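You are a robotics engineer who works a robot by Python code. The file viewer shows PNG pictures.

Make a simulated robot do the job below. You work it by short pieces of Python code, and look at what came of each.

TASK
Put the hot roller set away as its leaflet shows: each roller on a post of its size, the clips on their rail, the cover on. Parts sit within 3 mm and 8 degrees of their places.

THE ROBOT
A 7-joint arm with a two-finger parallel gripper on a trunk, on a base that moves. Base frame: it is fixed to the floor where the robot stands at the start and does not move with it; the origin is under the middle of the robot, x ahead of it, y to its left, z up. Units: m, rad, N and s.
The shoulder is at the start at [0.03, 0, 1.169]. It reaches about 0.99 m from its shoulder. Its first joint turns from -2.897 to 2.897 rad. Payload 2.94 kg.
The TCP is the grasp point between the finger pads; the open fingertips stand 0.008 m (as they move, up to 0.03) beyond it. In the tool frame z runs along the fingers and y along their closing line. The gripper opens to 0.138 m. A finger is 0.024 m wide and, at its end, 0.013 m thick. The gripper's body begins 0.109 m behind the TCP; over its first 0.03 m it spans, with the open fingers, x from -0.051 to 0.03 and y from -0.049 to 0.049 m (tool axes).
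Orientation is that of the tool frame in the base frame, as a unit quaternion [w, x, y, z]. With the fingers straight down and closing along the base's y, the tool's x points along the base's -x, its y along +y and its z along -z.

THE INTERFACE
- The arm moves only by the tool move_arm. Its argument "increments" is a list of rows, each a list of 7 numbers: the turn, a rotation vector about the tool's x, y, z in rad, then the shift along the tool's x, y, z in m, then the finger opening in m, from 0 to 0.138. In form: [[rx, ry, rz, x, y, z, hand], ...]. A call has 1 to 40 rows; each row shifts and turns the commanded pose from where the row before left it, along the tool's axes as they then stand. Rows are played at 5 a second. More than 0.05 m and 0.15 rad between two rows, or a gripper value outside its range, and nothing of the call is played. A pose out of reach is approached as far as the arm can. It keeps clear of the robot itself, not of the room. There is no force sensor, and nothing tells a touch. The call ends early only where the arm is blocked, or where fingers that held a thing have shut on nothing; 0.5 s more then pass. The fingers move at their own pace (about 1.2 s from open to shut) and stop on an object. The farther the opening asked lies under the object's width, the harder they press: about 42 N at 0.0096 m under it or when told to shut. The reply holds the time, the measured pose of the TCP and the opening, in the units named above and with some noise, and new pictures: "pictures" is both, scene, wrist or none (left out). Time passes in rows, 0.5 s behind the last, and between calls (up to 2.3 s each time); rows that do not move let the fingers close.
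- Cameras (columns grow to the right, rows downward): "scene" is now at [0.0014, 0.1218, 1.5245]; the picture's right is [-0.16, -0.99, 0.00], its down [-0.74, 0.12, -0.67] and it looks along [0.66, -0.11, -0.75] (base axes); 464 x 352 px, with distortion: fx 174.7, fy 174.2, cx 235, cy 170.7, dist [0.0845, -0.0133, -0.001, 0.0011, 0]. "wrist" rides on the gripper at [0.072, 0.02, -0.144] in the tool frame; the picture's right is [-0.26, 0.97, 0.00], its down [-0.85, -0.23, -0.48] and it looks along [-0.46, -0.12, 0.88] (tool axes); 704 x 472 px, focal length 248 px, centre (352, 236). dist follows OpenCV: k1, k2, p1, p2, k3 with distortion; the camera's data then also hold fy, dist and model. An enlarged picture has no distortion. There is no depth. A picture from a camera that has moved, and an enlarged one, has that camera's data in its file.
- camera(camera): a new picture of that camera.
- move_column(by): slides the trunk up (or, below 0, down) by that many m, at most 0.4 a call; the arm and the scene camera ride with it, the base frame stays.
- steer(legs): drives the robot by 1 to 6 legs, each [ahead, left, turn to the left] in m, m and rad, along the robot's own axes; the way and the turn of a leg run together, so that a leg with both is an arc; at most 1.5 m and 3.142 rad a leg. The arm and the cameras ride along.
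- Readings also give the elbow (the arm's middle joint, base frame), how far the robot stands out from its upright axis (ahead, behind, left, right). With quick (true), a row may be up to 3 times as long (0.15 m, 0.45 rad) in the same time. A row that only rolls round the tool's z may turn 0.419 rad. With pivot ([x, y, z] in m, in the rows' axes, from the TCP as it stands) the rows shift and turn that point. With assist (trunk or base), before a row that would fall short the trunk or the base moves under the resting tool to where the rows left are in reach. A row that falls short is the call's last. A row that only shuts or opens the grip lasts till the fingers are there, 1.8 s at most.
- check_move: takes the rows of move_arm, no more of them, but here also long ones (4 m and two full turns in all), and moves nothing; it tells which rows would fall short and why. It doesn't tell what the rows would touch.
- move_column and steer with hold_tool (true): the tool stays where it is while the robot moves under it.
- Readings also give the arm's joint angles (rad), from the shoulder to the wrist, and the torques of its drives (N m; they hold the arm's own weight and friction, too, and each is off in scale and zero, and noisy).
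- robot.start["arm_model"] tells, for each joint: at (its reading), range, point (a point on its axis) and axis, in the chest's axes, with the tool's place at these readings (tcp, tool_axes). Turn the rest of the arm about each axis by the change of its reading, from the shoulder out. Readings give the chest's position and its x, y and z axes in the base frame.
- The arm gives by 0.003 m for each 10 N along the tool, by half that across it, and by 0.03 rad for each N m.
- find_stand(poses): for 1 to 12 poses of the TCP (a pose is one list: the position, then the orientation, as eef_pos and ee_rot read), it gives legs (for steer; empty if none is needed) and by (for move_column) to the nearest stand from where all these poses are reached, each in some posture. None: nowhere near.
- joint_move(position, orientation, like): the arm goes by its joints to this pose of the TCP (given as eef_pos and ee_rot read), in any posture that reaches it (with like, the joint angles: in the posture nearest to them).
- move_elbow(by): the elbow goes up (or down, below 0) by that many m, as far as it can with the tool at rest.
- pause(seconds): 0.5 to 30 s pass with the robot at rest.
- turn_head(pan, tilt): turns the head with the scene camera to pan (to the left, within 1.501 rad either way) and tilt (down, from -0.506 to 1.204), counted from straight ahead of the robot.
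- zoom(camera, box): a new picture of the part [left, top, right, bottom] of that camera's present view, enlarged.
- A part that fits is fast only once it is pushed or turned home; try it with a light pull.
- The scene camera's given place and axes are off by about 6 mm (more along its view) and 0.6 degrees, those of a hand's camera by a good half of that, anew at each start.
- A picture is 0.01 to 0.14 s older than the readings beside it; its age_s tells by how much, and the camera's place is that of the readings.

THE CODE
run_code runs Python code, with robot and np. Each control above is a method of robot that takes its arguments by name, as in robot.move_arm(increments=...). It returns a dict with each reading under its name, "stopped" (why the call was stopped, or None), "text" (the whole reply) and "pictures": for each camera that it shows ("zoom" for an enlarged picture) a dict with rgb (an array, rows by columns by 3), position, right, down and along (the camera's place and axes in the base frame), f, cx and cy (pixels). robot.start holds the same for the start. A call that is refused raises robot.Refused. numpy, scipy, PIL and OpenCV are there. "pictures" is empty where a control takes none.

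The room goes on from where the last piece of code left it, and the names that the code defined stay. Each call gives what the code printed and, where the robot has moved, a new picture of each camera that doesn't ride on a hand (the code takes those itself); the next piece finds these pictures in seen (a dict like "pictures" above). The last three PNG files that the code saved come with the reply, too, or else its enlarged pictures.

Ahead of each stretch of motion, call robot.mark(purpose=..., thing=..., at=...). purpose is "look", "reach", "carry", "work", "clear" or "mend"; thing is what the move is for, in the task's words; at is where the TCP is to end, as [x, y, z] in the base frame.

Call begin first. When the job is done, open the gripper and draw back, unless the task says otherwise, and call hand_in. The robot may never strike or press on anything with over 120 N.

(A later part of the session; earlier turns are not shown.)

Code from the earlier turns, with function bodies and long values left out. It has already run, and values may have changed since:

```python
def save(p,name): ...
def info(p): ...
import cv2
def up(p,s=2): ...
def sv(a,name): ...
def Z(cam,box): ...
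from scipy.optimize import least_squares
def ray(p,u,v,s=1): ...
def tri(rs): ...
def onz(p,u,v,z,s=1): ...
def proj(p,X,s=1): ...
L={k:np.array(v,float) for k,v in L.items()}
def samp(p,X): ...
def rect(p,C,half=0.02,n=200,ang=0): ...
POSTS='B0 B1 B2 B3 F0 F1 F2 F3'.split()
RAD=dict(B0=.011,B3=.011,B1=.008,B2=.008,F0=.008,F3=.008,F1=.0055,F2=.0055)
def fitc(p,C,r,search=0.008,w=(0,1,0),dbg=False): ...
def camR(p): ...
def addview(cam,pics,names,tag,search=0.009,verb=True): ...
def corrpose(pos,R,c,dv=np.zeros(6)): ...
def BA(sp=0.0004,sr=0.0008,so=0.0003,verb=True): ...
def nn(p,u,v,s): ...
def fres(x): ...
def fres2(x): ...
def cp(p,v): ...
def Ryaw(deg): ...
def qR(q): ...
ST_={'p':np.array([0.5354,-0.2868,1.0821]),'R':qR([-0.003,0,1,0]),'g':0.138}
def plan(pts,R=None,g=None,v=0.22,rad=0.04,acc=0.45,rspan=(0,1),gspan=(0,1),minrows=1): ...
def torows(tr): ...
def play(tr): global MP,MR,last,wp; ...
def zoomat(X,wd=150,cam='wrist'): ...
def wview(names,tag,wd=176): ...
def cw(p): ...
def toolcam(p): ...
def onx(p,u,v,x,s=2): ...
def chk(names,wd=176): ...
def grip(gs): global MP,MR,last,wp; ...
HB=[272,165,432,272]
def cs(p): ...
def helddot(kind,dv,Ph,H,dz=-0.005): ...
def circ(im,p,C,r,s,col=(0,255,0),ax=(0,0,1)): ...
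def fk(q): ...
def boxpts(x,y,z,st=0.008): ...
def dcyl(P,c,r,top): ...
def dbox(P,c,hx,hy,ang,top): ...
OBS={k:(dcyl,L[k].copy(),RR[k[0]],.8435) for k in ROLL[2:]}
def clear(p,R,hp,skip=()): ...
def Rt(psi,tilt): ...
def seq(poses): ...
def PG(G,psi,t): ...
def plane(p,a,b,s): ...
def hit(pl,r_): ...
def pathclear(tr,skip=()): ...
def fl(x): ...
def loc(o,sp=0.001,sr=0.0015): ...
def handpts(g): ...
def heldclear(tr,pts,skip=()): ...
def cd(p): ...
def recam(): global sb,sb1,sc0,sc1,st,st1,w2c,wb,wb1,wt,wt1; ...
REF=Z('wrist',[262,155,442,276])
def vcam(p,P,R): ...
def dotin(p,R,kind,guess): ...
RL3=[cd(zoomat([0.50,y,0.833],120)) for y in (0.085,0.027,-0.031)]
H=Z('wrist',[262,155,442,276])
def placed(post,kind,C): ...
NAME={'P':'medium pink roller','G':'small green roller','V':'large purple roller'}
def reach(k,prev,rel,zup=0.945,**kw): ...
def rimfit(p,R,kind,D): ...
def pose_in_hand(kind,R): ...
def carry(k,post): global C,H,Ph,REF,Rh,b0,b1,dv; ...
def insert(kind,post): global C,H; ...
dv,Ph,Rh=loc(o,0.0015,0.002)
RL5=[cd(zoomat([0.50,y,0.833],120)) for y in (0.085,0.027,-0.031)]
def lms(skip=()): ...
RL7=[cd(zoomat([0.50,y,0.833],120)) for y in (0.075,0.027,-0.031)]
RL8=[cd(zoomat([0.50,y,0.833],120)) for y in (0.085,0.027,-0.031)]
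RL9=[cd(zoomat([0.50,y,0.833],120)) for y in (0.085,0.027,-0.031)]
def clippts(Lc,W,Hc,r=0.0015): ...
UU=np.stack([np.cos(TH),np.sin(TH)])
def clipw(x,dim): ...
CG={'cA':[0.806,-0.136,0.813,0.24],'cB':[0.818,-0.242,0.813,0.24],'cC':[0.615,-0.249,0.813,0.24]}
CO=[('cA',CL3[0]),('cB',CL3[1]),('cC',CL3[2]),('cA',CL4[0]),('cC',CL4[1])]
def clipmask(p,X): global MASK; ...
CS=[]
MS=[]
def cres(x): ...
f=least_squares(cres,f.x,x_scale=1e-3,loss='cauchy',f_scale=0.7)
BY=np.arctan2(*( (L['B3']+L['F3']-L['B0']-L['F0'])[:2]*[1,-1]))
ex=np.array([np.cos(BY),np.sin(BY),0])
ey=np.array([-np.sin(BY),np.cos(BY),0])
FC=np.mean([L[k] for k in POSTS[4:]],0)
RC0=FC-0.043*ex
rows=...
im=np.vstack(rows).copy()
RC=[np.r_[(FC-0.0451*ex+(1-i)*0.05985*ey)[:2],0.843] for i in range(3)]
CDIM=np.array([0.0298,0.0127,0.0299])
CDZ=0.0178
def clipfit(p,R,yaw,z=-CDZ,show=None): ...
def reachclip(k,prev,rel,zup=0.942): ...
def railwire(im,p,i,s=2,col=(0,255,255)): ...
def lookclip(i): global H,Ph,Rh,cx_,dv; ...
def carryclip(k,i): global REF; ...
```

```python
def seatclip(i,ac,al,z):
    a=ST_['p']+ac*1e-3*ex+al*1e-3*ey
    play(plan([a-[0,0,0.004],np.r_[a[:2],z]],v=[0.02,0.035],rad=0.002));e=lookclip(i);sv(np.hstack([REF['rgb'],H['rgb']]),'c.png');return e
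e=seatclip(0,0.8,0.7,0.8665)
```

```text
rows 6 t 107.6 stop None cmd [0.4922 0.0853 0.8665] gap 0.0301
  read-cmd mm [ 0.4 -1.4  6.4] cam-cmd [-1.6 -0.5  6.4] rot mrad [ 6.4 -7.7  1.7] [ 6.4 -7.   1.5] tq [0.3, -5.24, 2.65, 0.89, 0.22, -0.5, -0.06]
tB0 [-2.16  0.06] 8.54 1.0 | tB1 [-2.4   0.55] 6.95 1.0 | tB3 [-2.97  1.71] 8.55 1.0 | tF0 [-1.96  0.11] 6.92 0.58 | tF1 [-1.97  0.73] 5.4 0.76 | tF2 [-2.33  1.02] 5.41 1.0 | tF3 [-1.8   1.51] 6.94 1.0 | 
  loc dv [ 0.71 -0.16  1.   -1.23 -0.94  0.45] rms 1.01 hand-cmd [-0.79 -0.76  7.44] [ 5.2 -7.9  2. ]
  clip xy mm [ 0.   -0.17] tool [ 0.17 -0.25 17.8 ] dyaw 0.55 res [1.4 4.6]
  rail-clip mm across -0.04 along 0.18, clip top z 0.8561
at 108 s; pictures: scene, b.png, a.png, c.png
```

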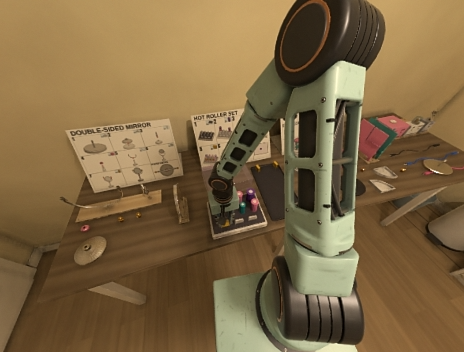

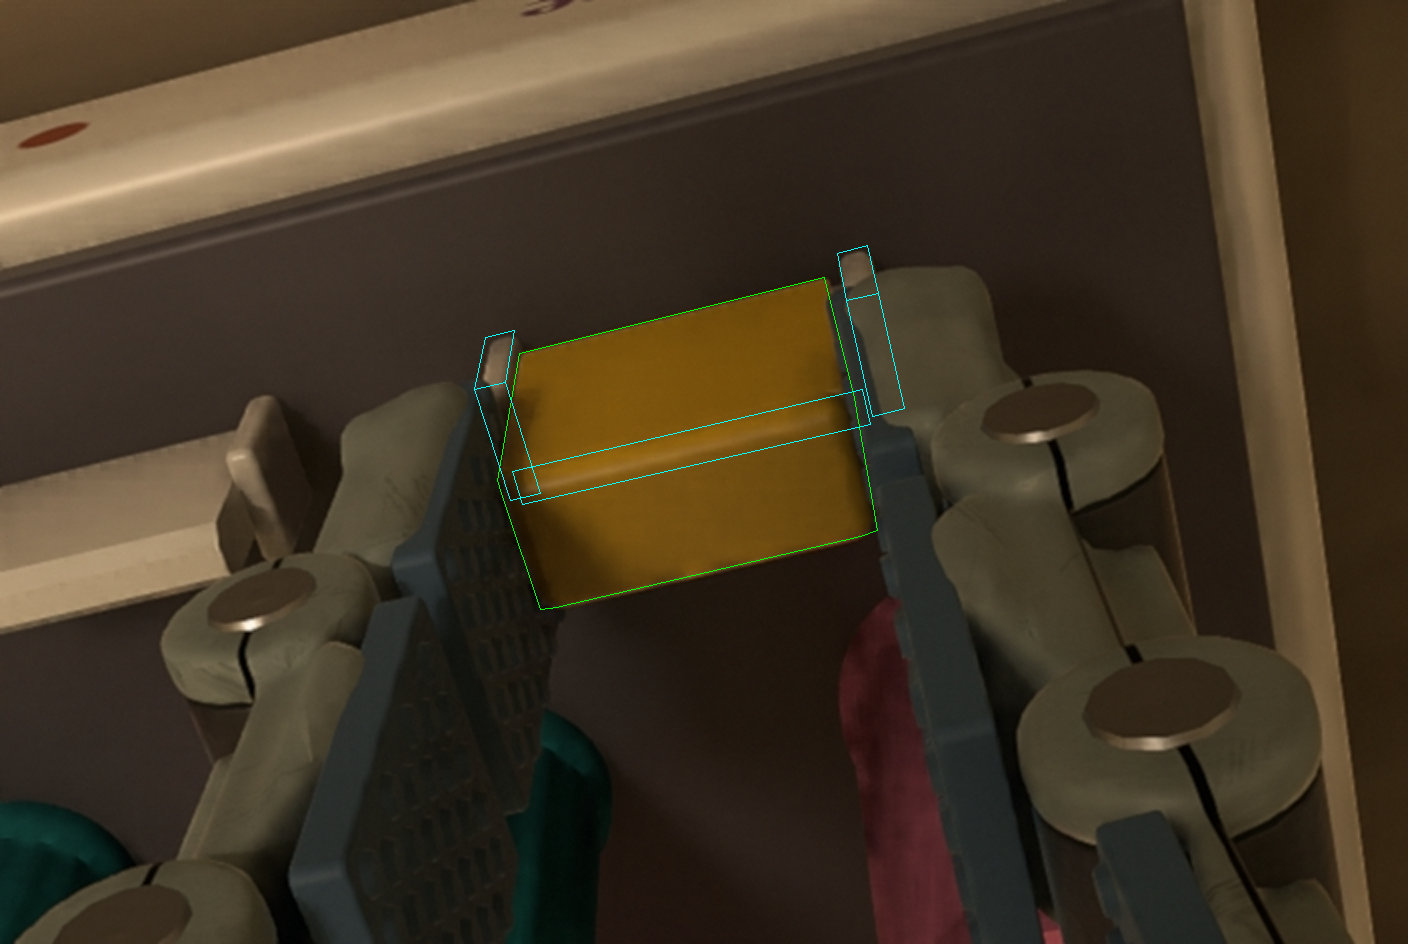

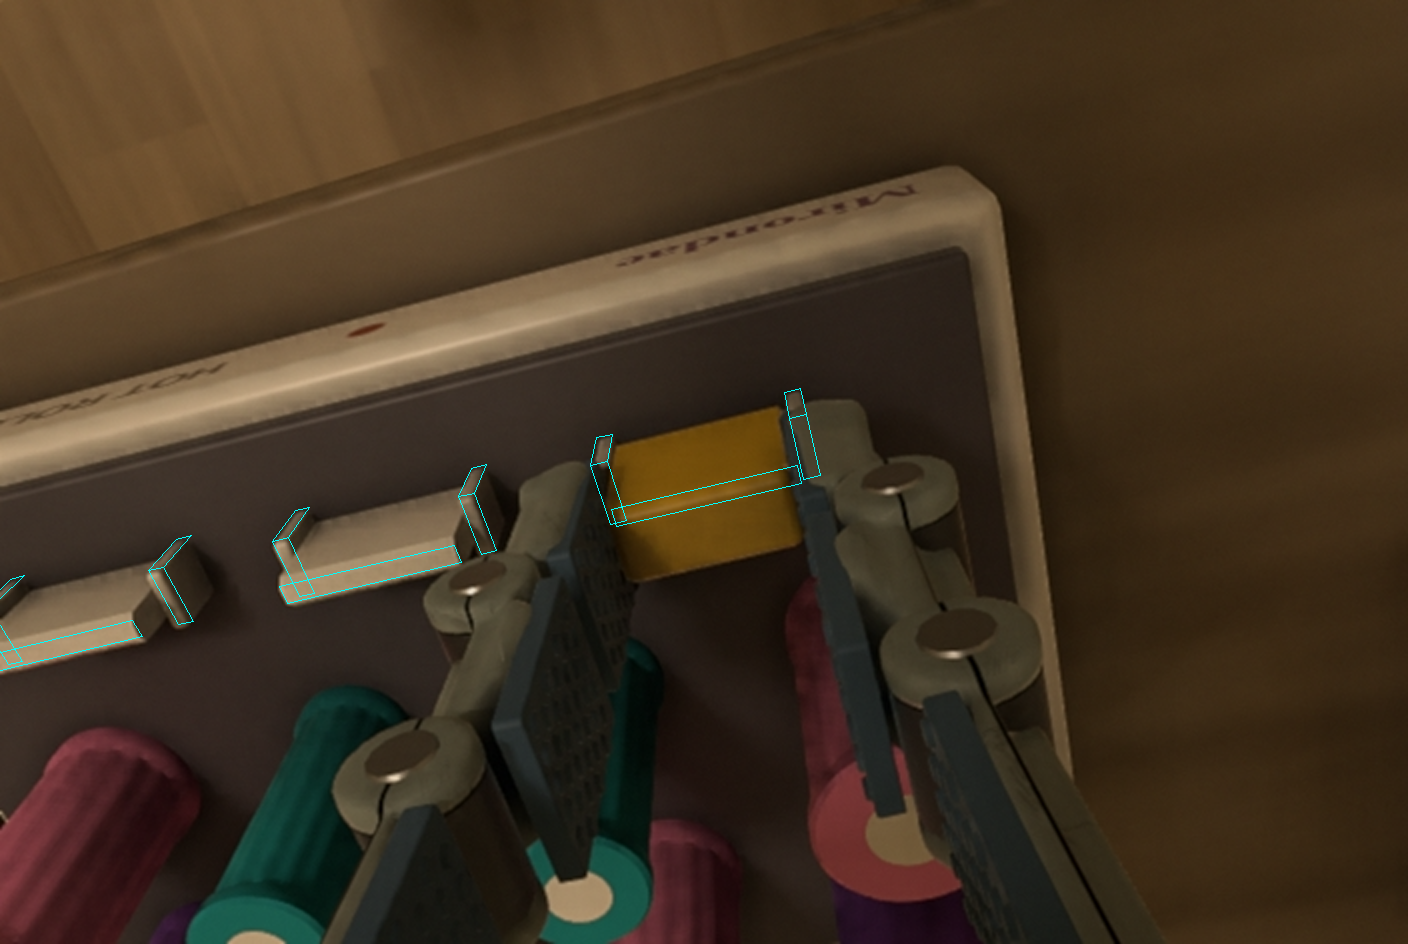

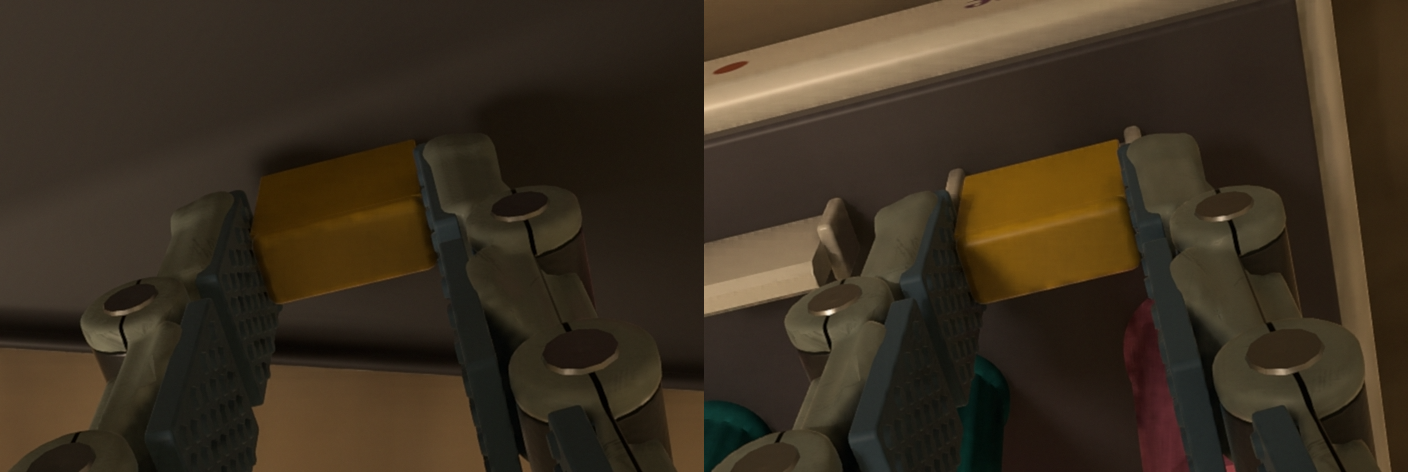

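```python
robot.mark(purpose='clear',thing='clip',at=fl(ST_['p']+[0,0,0.0075]))
play(plan([ST_['p']+[0,0,0.0075]],v=0.04))
grip([0.04])
o=chk(lms());o={n:f for n,f in o.items() if f['inl']>0.7 and abs(f['r']-RAD[n])<0.0003};dv,Ph,Rh=loc(o,0.0015,0.002)
H=Z('wrist',HB);pH=cd(H);im=up(H,2)
for zt,col in ((0.8500,(0,255,0)),(0.8561,(255,0,0))):
    cv2.polylines(im,[cv2.convexHull(proj(pH,clipw(np.r_[RC[0][:2],zt,BY+np.pi/2],CDIM),2).astype(np.int32))],True,col,1)
sv(im,'b.png');sv(up(zoomat(RC[0],50,'scene'),2),'c.png')
```

```text
rows 2 t 108.2 stop None cmd [0.4922 0.0853 0.874 ] gap 0.0301
  read-cmd mm [ 0.5 -1.5 -1. ] cam-cmd [-1.1 -0.9 -0.9] rot mrad [ 6.1 -1.7  1.7] [ 5.1 -1.4  0.5] tq [0.25, -10.69, 3.33, -2.07, -0.02, -0.17, -0.14]
t 108.7 stop None gap 0.0394 read-cmd [ 0.4 -1.4 -1. ] cam-cmd [-1.4 -0.5 -1.5] [-2.3 -0.1 -1.1] [-0.42, -11.11, 3.89, -1.95, 0.06, -0.18, -0.08]
tB0 [-2.39 -0.14] 8.51 1.0 | tB1 [-2.71  0.52] 6.92 1.0 | tB3 [-3.45  2.  ] 8.52 1.0 | tF0 [-1.98  0.04] 6.91 0.9 | tF1 [-2.09  0.78] 5.39 1.0 | tF2 [-2.52  1.24] 5.39 0.74 | tF3 [-2.09  1.87] 6.92 1.0 | 
  loc dv [ 0.49 -0.13  1.44 -1.32 -0.81  1.14] rms 0.94 hand-cmd [-0.73 -0.73  0.05] [-3.6 -0.9  0.1]
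at 109 s; pictures: scene, b.png, c.png
```

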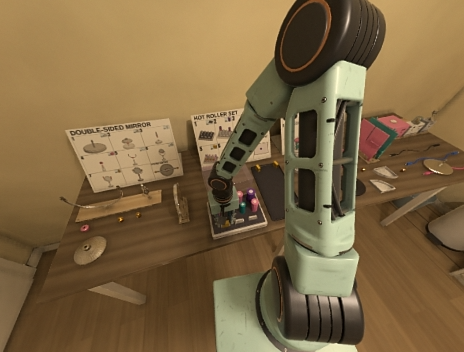

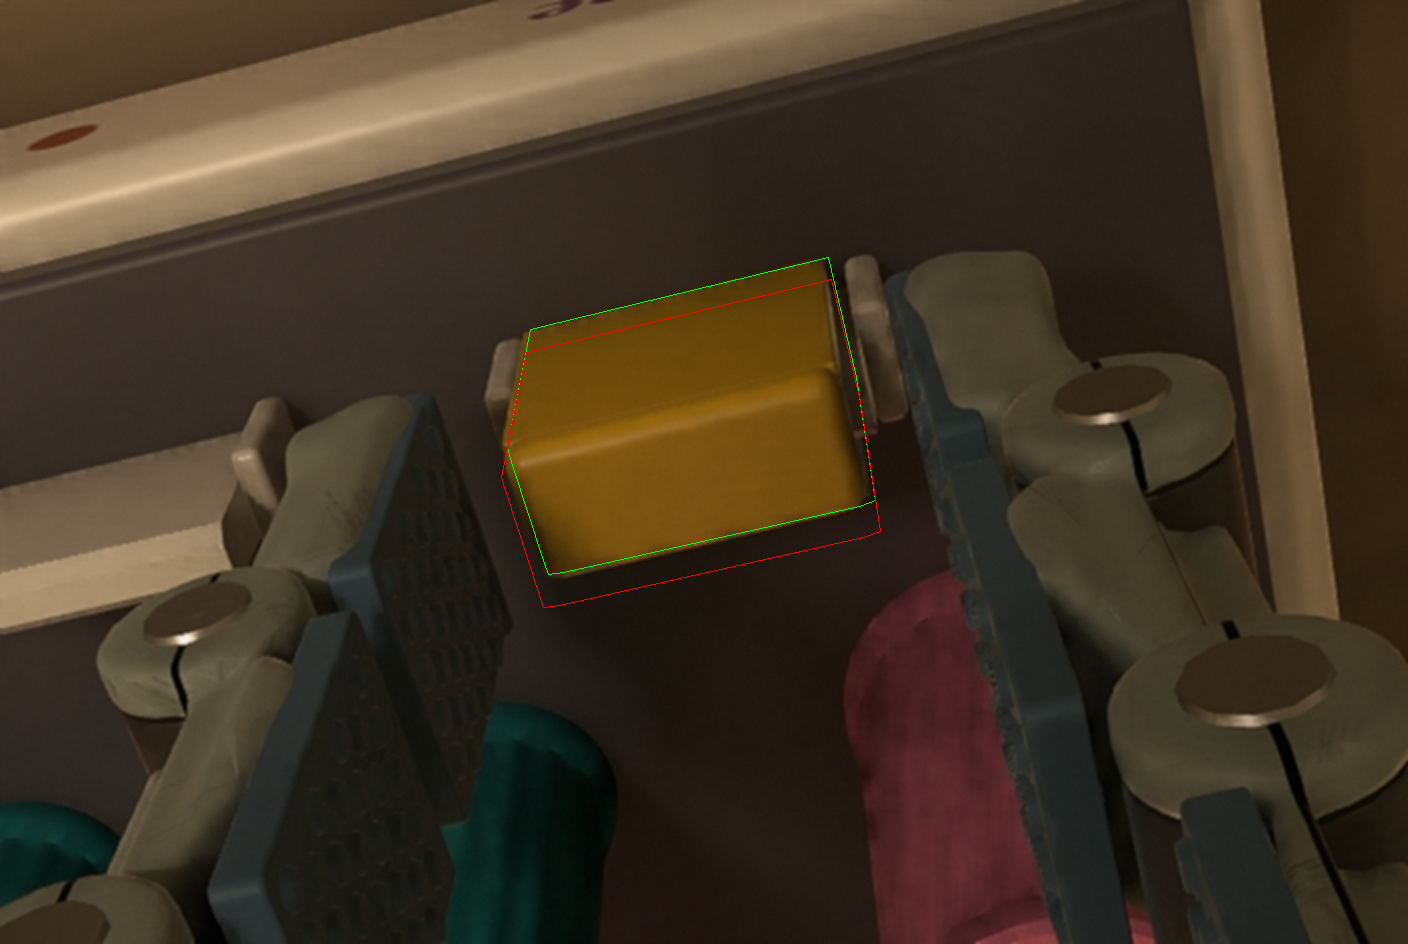

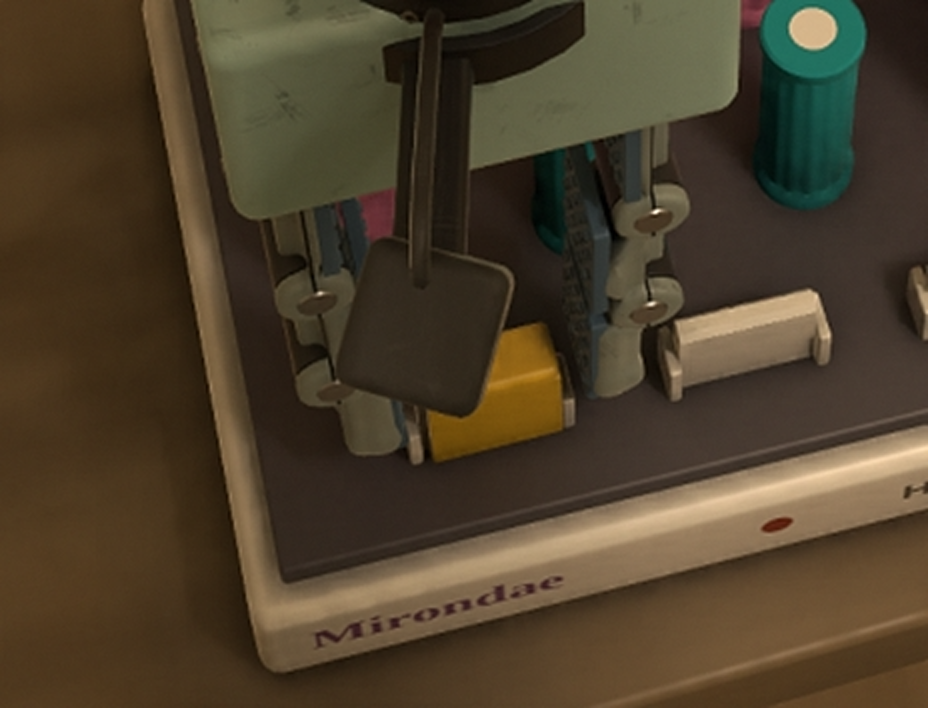

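```python
CDZ=0.0215;clipfit.__defaults__=(-CDZ,None)
def clipdone(i):OBS['C%d'%i]=(dbox,RC[i][:2],.0064,.015,np.degrees(BY),.850)
clipdone(0)
ST_['p']=ST_['p']+[-0.0005,-0.0006,-0.0004]
x=reachclip('cA','clip',None,zup=0.952);assert np.linalg.norm(x[:2])<0.0025 and abs(x[2]-CG['cA'][3])<0.06
e=carryclip('cA',1);sv(np.hstack([REF['rgb'],H['rgb']]),'c.png')
```

```text
clear (0.0048, 'C0')
rows 19 t 112.9 stop None cmd [ 0.8106 -0.137   0.8354] gap 0.0425
  read-cmd mm [0.5 0.  0.3] cam-cmd [-0.1  0.4  0.1] rot mrad [ 3.2 -2.4  3.1] [ 3.5 -3.6  2. ] tq [0.77, -21.99, 4.35, -5.22, 0.02, -0.29, -0.1]
  clip xy mm [0.38 0.26] tool [ 0.1   0.34 21.5 ] dyaw 0.21 res [2.4 6.3]
t 113.9 stop None gap 0.0301 read-cmd [ 0.4 -0.1  0.5] cam-cmd [-0.1  0.4  0.3] [ 3.2 -4.3  2. ] [0.31, -20.88, 4.93, -5.02, 0.11, -0.26, -0.11]
  clip xy mm [0.06 0.02] tool [-0.04 -0.04 21.5 ] dyaw 0.3 res [2.8 6.6]
clear (0.0136, 'B3') (0.021, 'F1')
rows 18 t 118.0 stop None cmd [0.4973 0.025  0.902 ] gap 0.0301
  read-cmd mm [-0.  -0.2  0.3] cam-cmd [-0.7  0.8  0.8] rot mrad [-4.  -0.2  4.4] [-2.2  1.9  3.4] tq [-0.2, -9.75, 3.56, -2.34, 0.07, -0.26, -0.12]
tB0 [-1.06  0.4 ] 8.57 1.0 | tB1 [-1.22  0.78] 7.01 0.69 | tB2 [-1.09  0.94] 6.98 1.0 | tF0 [-1.02  0.49] 6.97 1.0 | tF2 [-1.27  0.93] 5.43 0.76 | tF3 [-0.66  1.18] 7.02 0.54 | 
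  loc dv [ 0.69 -0.75  0.8  -0.35  0.87  0.37] rms 0.66 hand-cmd [-0.15  0.04  1.53] [-2.6  2.7  3.8]
  clip xy mm [-0.09 -0.49] tool [ 0.08 -0.43 21.5 ] dyaw 0.39 res [2.6 6.6]
  rail-clip mm across 0.33 along 0.38, clip top z 0.8820
at 118 s; pictures: scene, b.png, a.png, c.png
```

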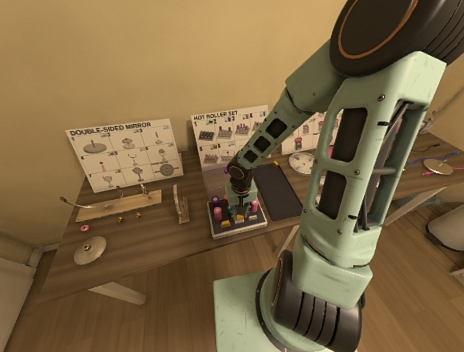

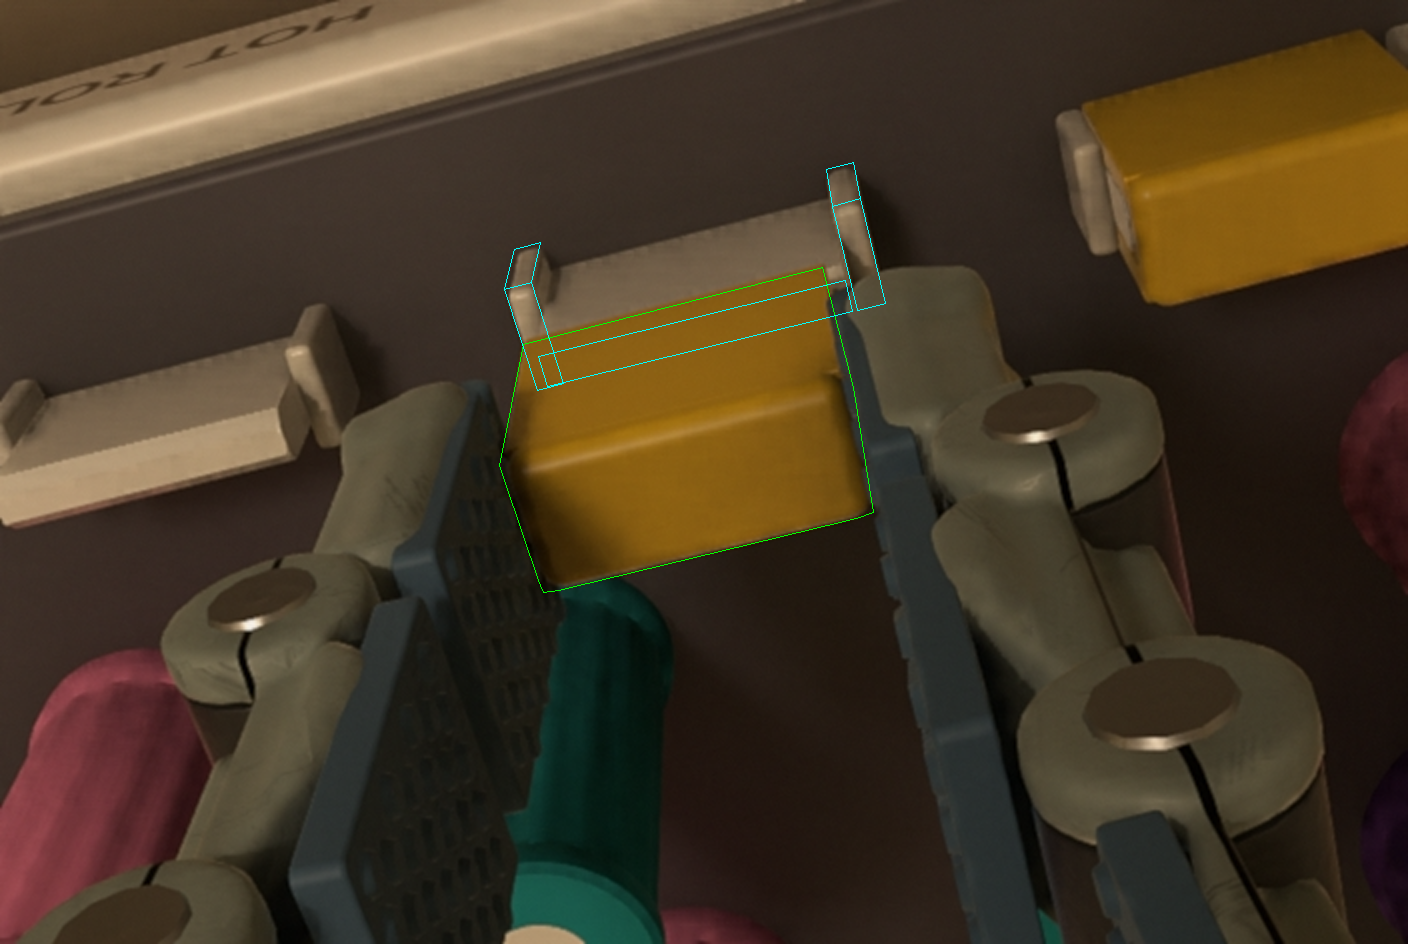

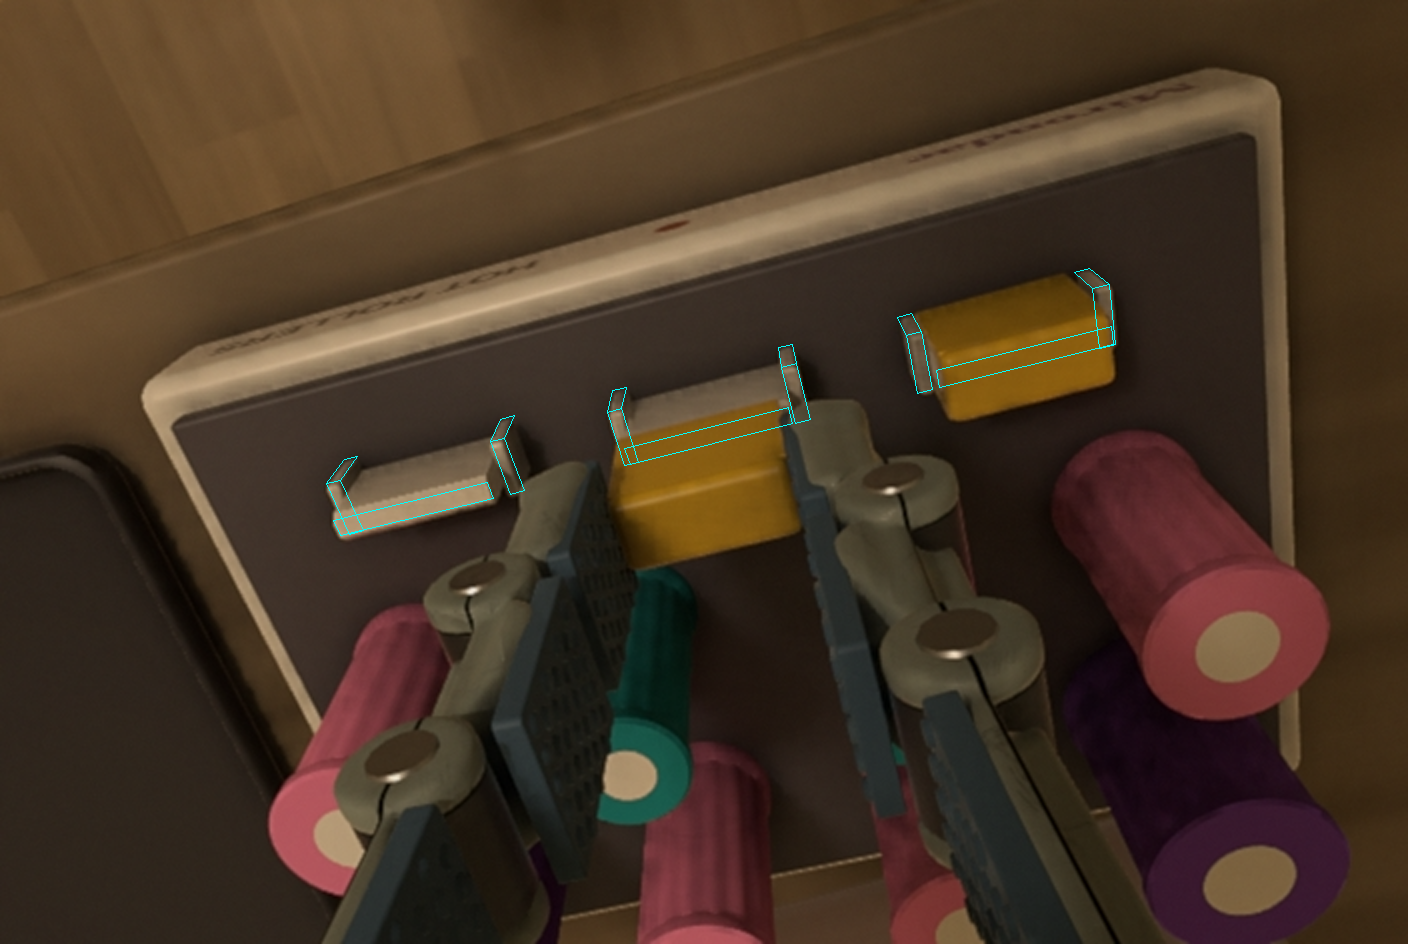

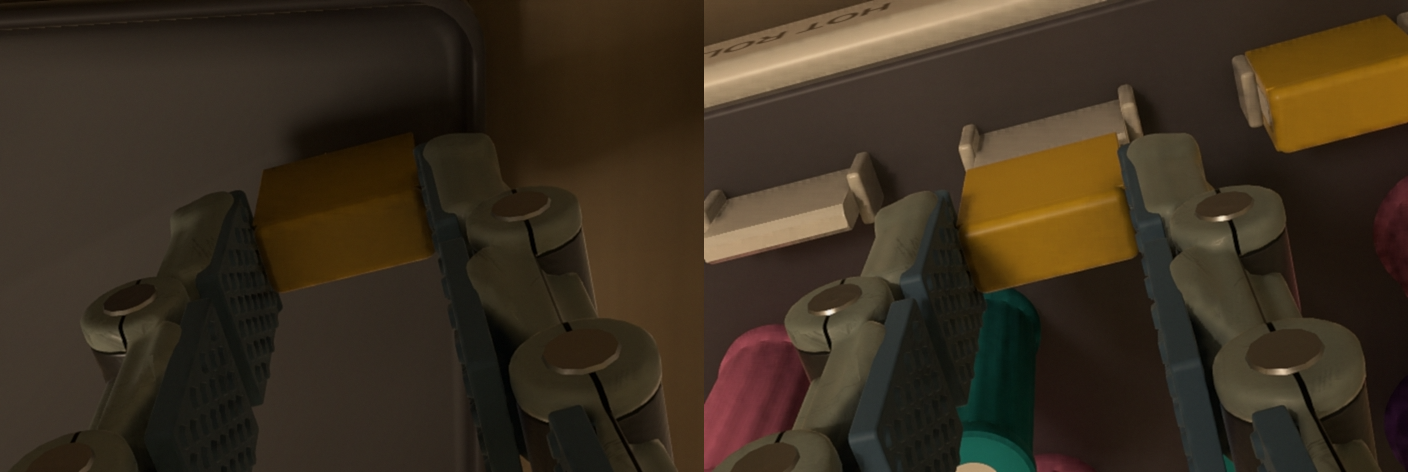

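```python
DK10=[cd(zoomat(X,120)) for X in ([0.4650,0.1335,0.8195],[0.4865,-0.088,0.8195])]
def relclip(i):
    global dv,Ph,Rh
    robot.mark(purpose='clear',thing='clip',at=fl(np.r_[ST_['p'][:2],0.95]))
    grip([0.04])
    o=chk(lms());o={n:f for n,f in o.items() if f['inl']>0.7 and abs(f['r']-RAD[n])<0.0003};dv,Ph,Rh=loc(o,0.0015,0.002)
    pH=cd(Z('wrist',[262,155,502,316]));im=up(pH,2)
    for j in range(i+1):cv2.polylines(im,[cv2.convexHull(proj(pH,clipw(np.r_[RC[j][:2],0.85,BY+np.pi/2],CDIM),2).astype(np.int32))],True,(0,255,0),1)
    sv(im,'b.png');clipdone(i)
e=seatclip(1,0.5,0.1,0.8735);assert Ph[2]<0.8765
relclip(1)
```

```text
rows 5 t 119.4 stop None cmd [0.4978 0.0252 0.8735] gap 0.0301
  read-cmd mm [ 0.3 -0.7 -0.6] cam-cmd [ 0.1 -1.2  0.1] rot mrad [-4.  -0.2  4.4] [1.  1.7 4.5] tq [-0.64, -10.62, 3.7, -1.37, 0.02, -0.31, 0.02]
tB0 [-1.26 -1.62] 8.53 1.0 | tB1 [-1.57 -1.09] 6.93 0.74 | tB2 [-1.62 -0.53] 6.92 1.0 | tF0 [-0.96 -1.54] 6.93 1.0 | tF2 [-1.41 -0.54] 5.38 0.92 | tF3 [-0.94  0.09] 6.92 0.61 | 
  loc dv [ 0.05  0.88  1.45 -0.93  0.7   0.91] rms 0.56 hand-cmd [ 0.09 -0.39  1.47] [0.  2.4 5.4]
  clip xy mm [-0.3  -0.27] tool [ 0.27 -0.24 21.5 ] dyaw 0.22 res [2.3 5.9]
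  rail-clip mm across -0.19 along 0.49, clip top z 0.8535
t 119.9 stop None gap 0.0399 read-cmd [ 0.4 -0.4 -0.9] cam-cmd [ 0.2 -1.  -0.2] [1.  1.6 4.8] [0.52, -10.01, 3.48, -1.5, 0.08, -0.15, -0.14]
tB0 [-1.31 -1.66] 8.53 1.0 | tB1 [-1.61 -1.12] 6.92 1.0 | tB2 [-1.68 -0.54] 6.92 1.0 | tF0 [-1.   -1.57] 6.93 1.0 | tF2 [-1.46 -0.55] 5.38 1.0 | 
  loc dv [ 0.07  0.89  1.48 -0.94  0.73  0.96] rms 0.57 hand-cmd [ 0.22 -0.14  1.21] [0.  2.3 5.8]
at 120 s; pictures: scene, a.png, c.png, b.png
```

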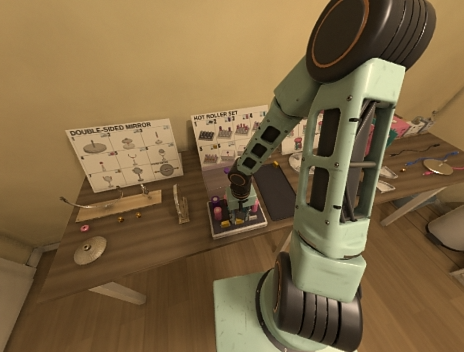

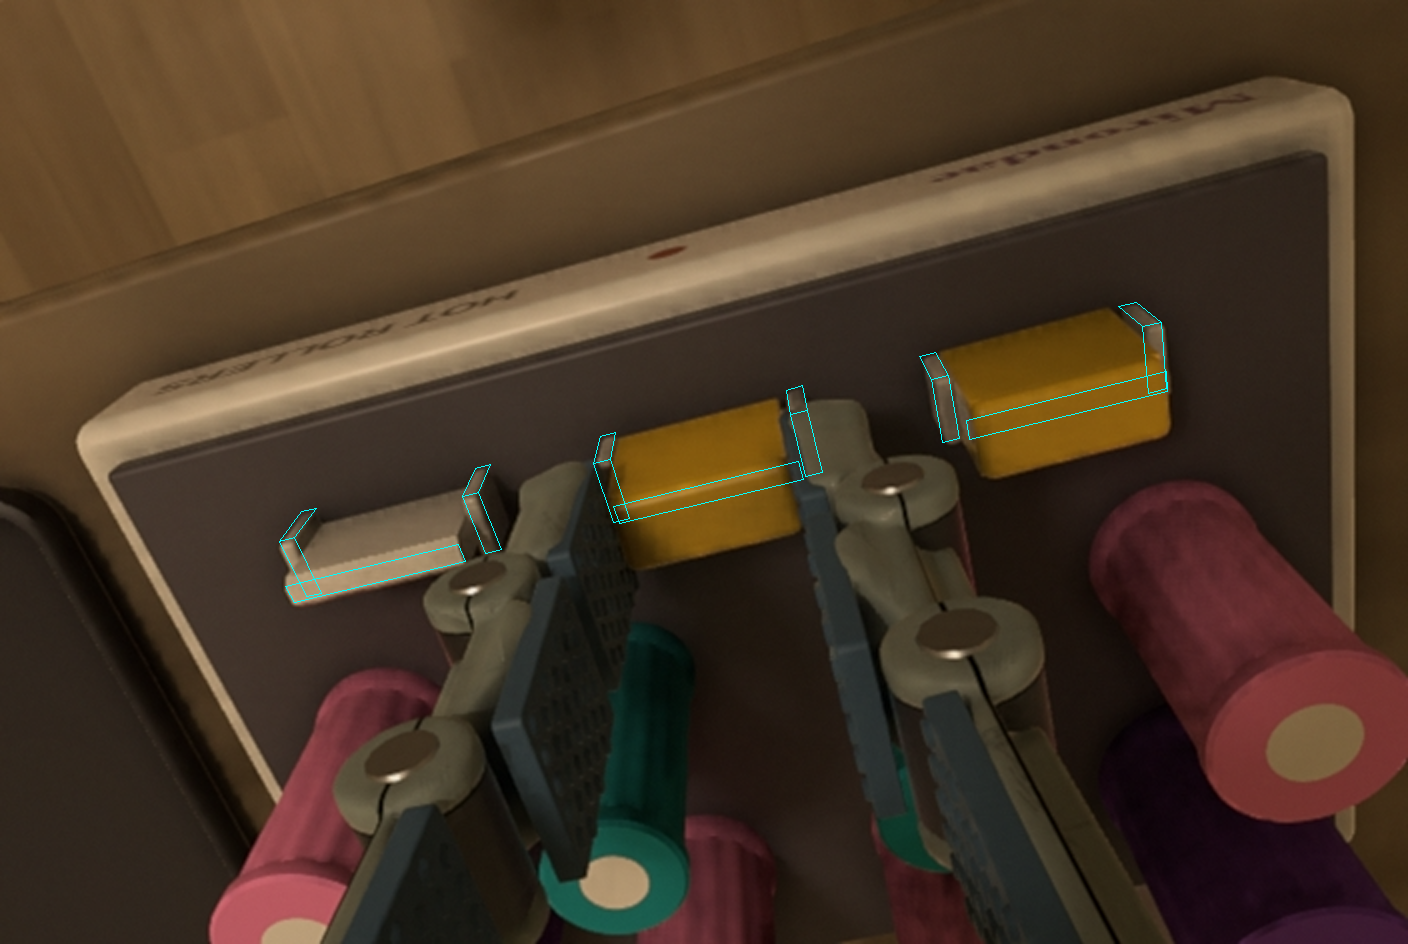

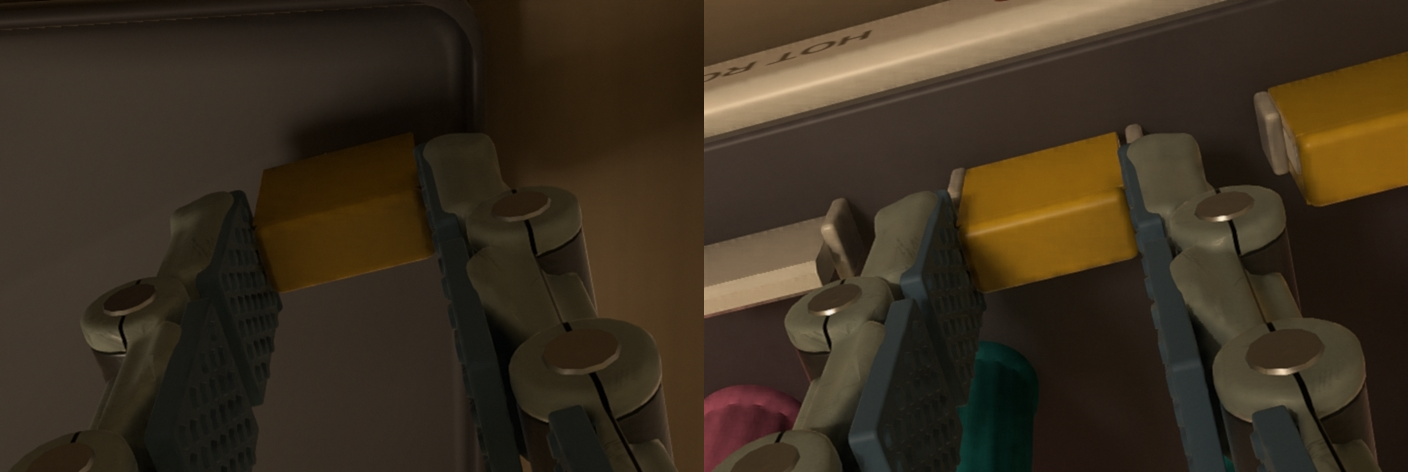

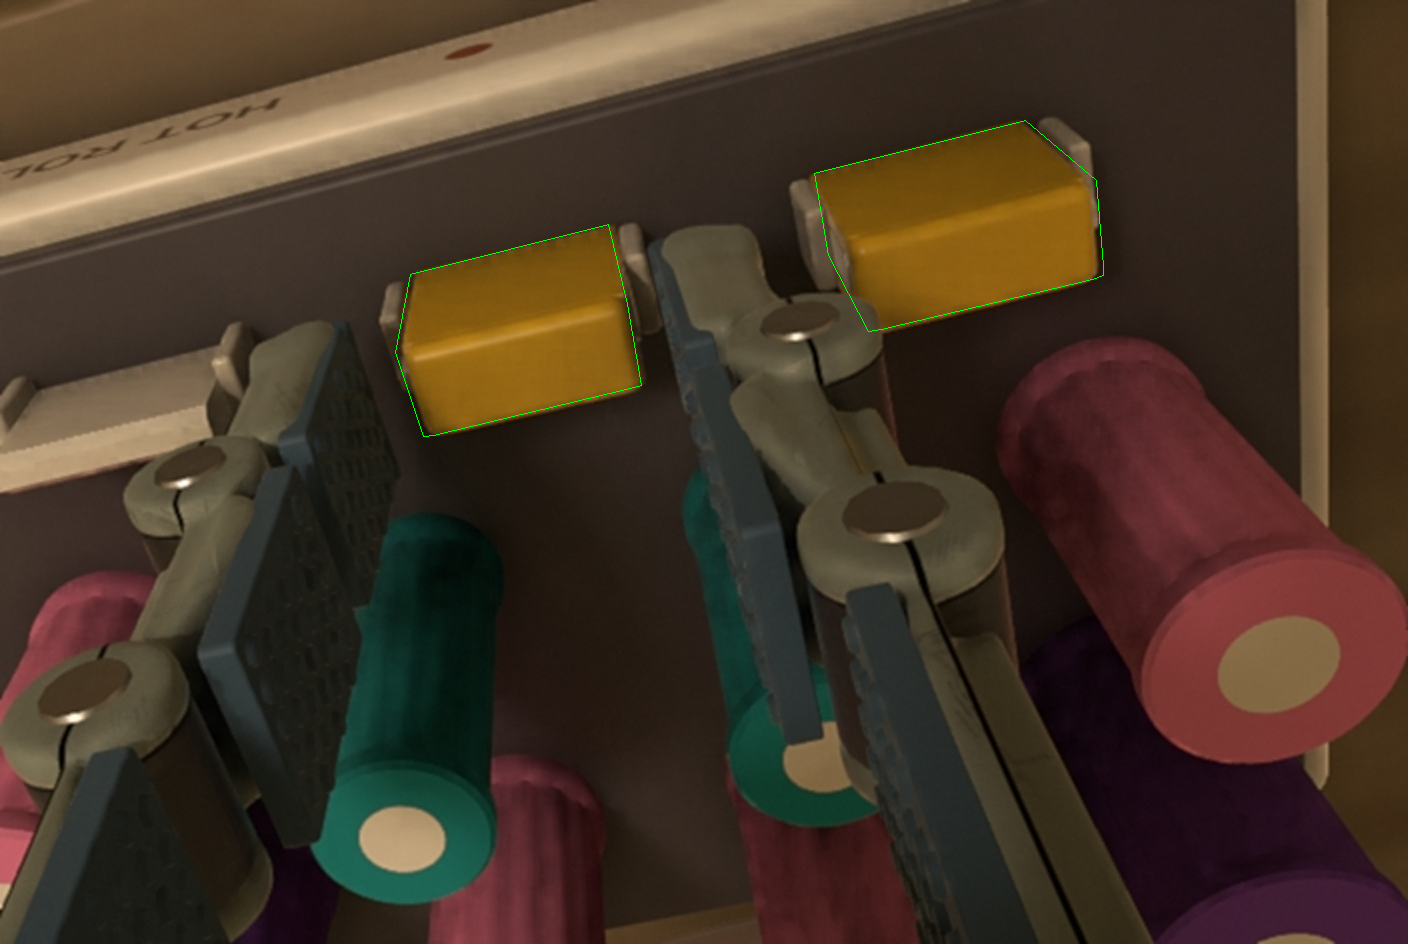

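```python
x=reachclip('cB','clip',None,zup=0.952);assert np.linalg.norm(x[:2])<0.0025 and abs(x[2]-CG['cB'][3])<0.06
e=carryclip('cB',2);sv(np.hstack([REF['rgb'],H['rgb']]),'c.png')
```

```text
clear (0.0048, 'C1')
rows 19 t 124.1 stop None cmd [ 0.8239 -0.244   0.8354] gap 0.0426
  read-cmd mm [0.9 0.6 0.5] cam-cmd [-0.4  0.4  1.1] rot mrad [ 1.6 -1.1  2.6] [ 1.4 -0.8  0.6] tq [0.08, -23.1, 4.81, -4.8, 0.12, -0.3, -0.1]
  clip xy mm [ 0.14 -0.23] tool [-0.29  0.02 21.5 ] dyaw -0.9 res [2.3 6.5]
t 125.5 stop None gap 0.0301 read-cmd [0.8 0.7 0.6] cam-cmd [-0.4  0.5  1.1] [ 1.3 -0.9  0.9] [0.56, -22.54, 4.18, -5.12, 0.14, -0.19, -0.06]
  clip xy mm [ 0.36 -0.33] tool [-0.46  0.2  21.5 ] dyaw -0.32 res [1.5 7. ]
clear (0.0175, 'R2') (0.0179, 'F3')
rows 17 t 129.3 stop None cmd [ 0.503  -0.0348  0.902 ] gap 0.0301
  read-cmd mm [-0.8 -0.3 -0.7] cam-cmd [-0.8 -0.2  1.6] rot mrad [-2.  -0.1 -2.6] [-0.8  3.6 -1.5] tq [-0.39, -9.23, 3.57, -1.72, 0.1, -0.4, -0.07]
tB0 [0.2  0.31] 8.63 1.0 | tB1 [0.09 0.24] 7.01 1.0 | tB3 [-0.23  0.2 ] 8.63 1.0 | tF0 [-0.07  0.4 ] 7.01 1.0 | tF1 [0.03 0.39] 5.46 1.0 | tF3 [ 0.43 -0.11] 7.02 1.0 | 
  loc dv [-0.09 -0.09 -0.54 -0.04 -1.57 -0.17] rms 1.03 hand-cmd [-0.69 -0.31  1.23] [-0.8  2.  -1.7]
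  clip xy mm [ 0.45 -0.16] tool [-0.47 -0.2  21.5 ] dyaw 0.43 res [3.1 6.2]
  rail-clip mm across 0.74 along 0.65, clip top z 0.8817
at 129 s; pictures: scene, b.png, a.png, c.png
```

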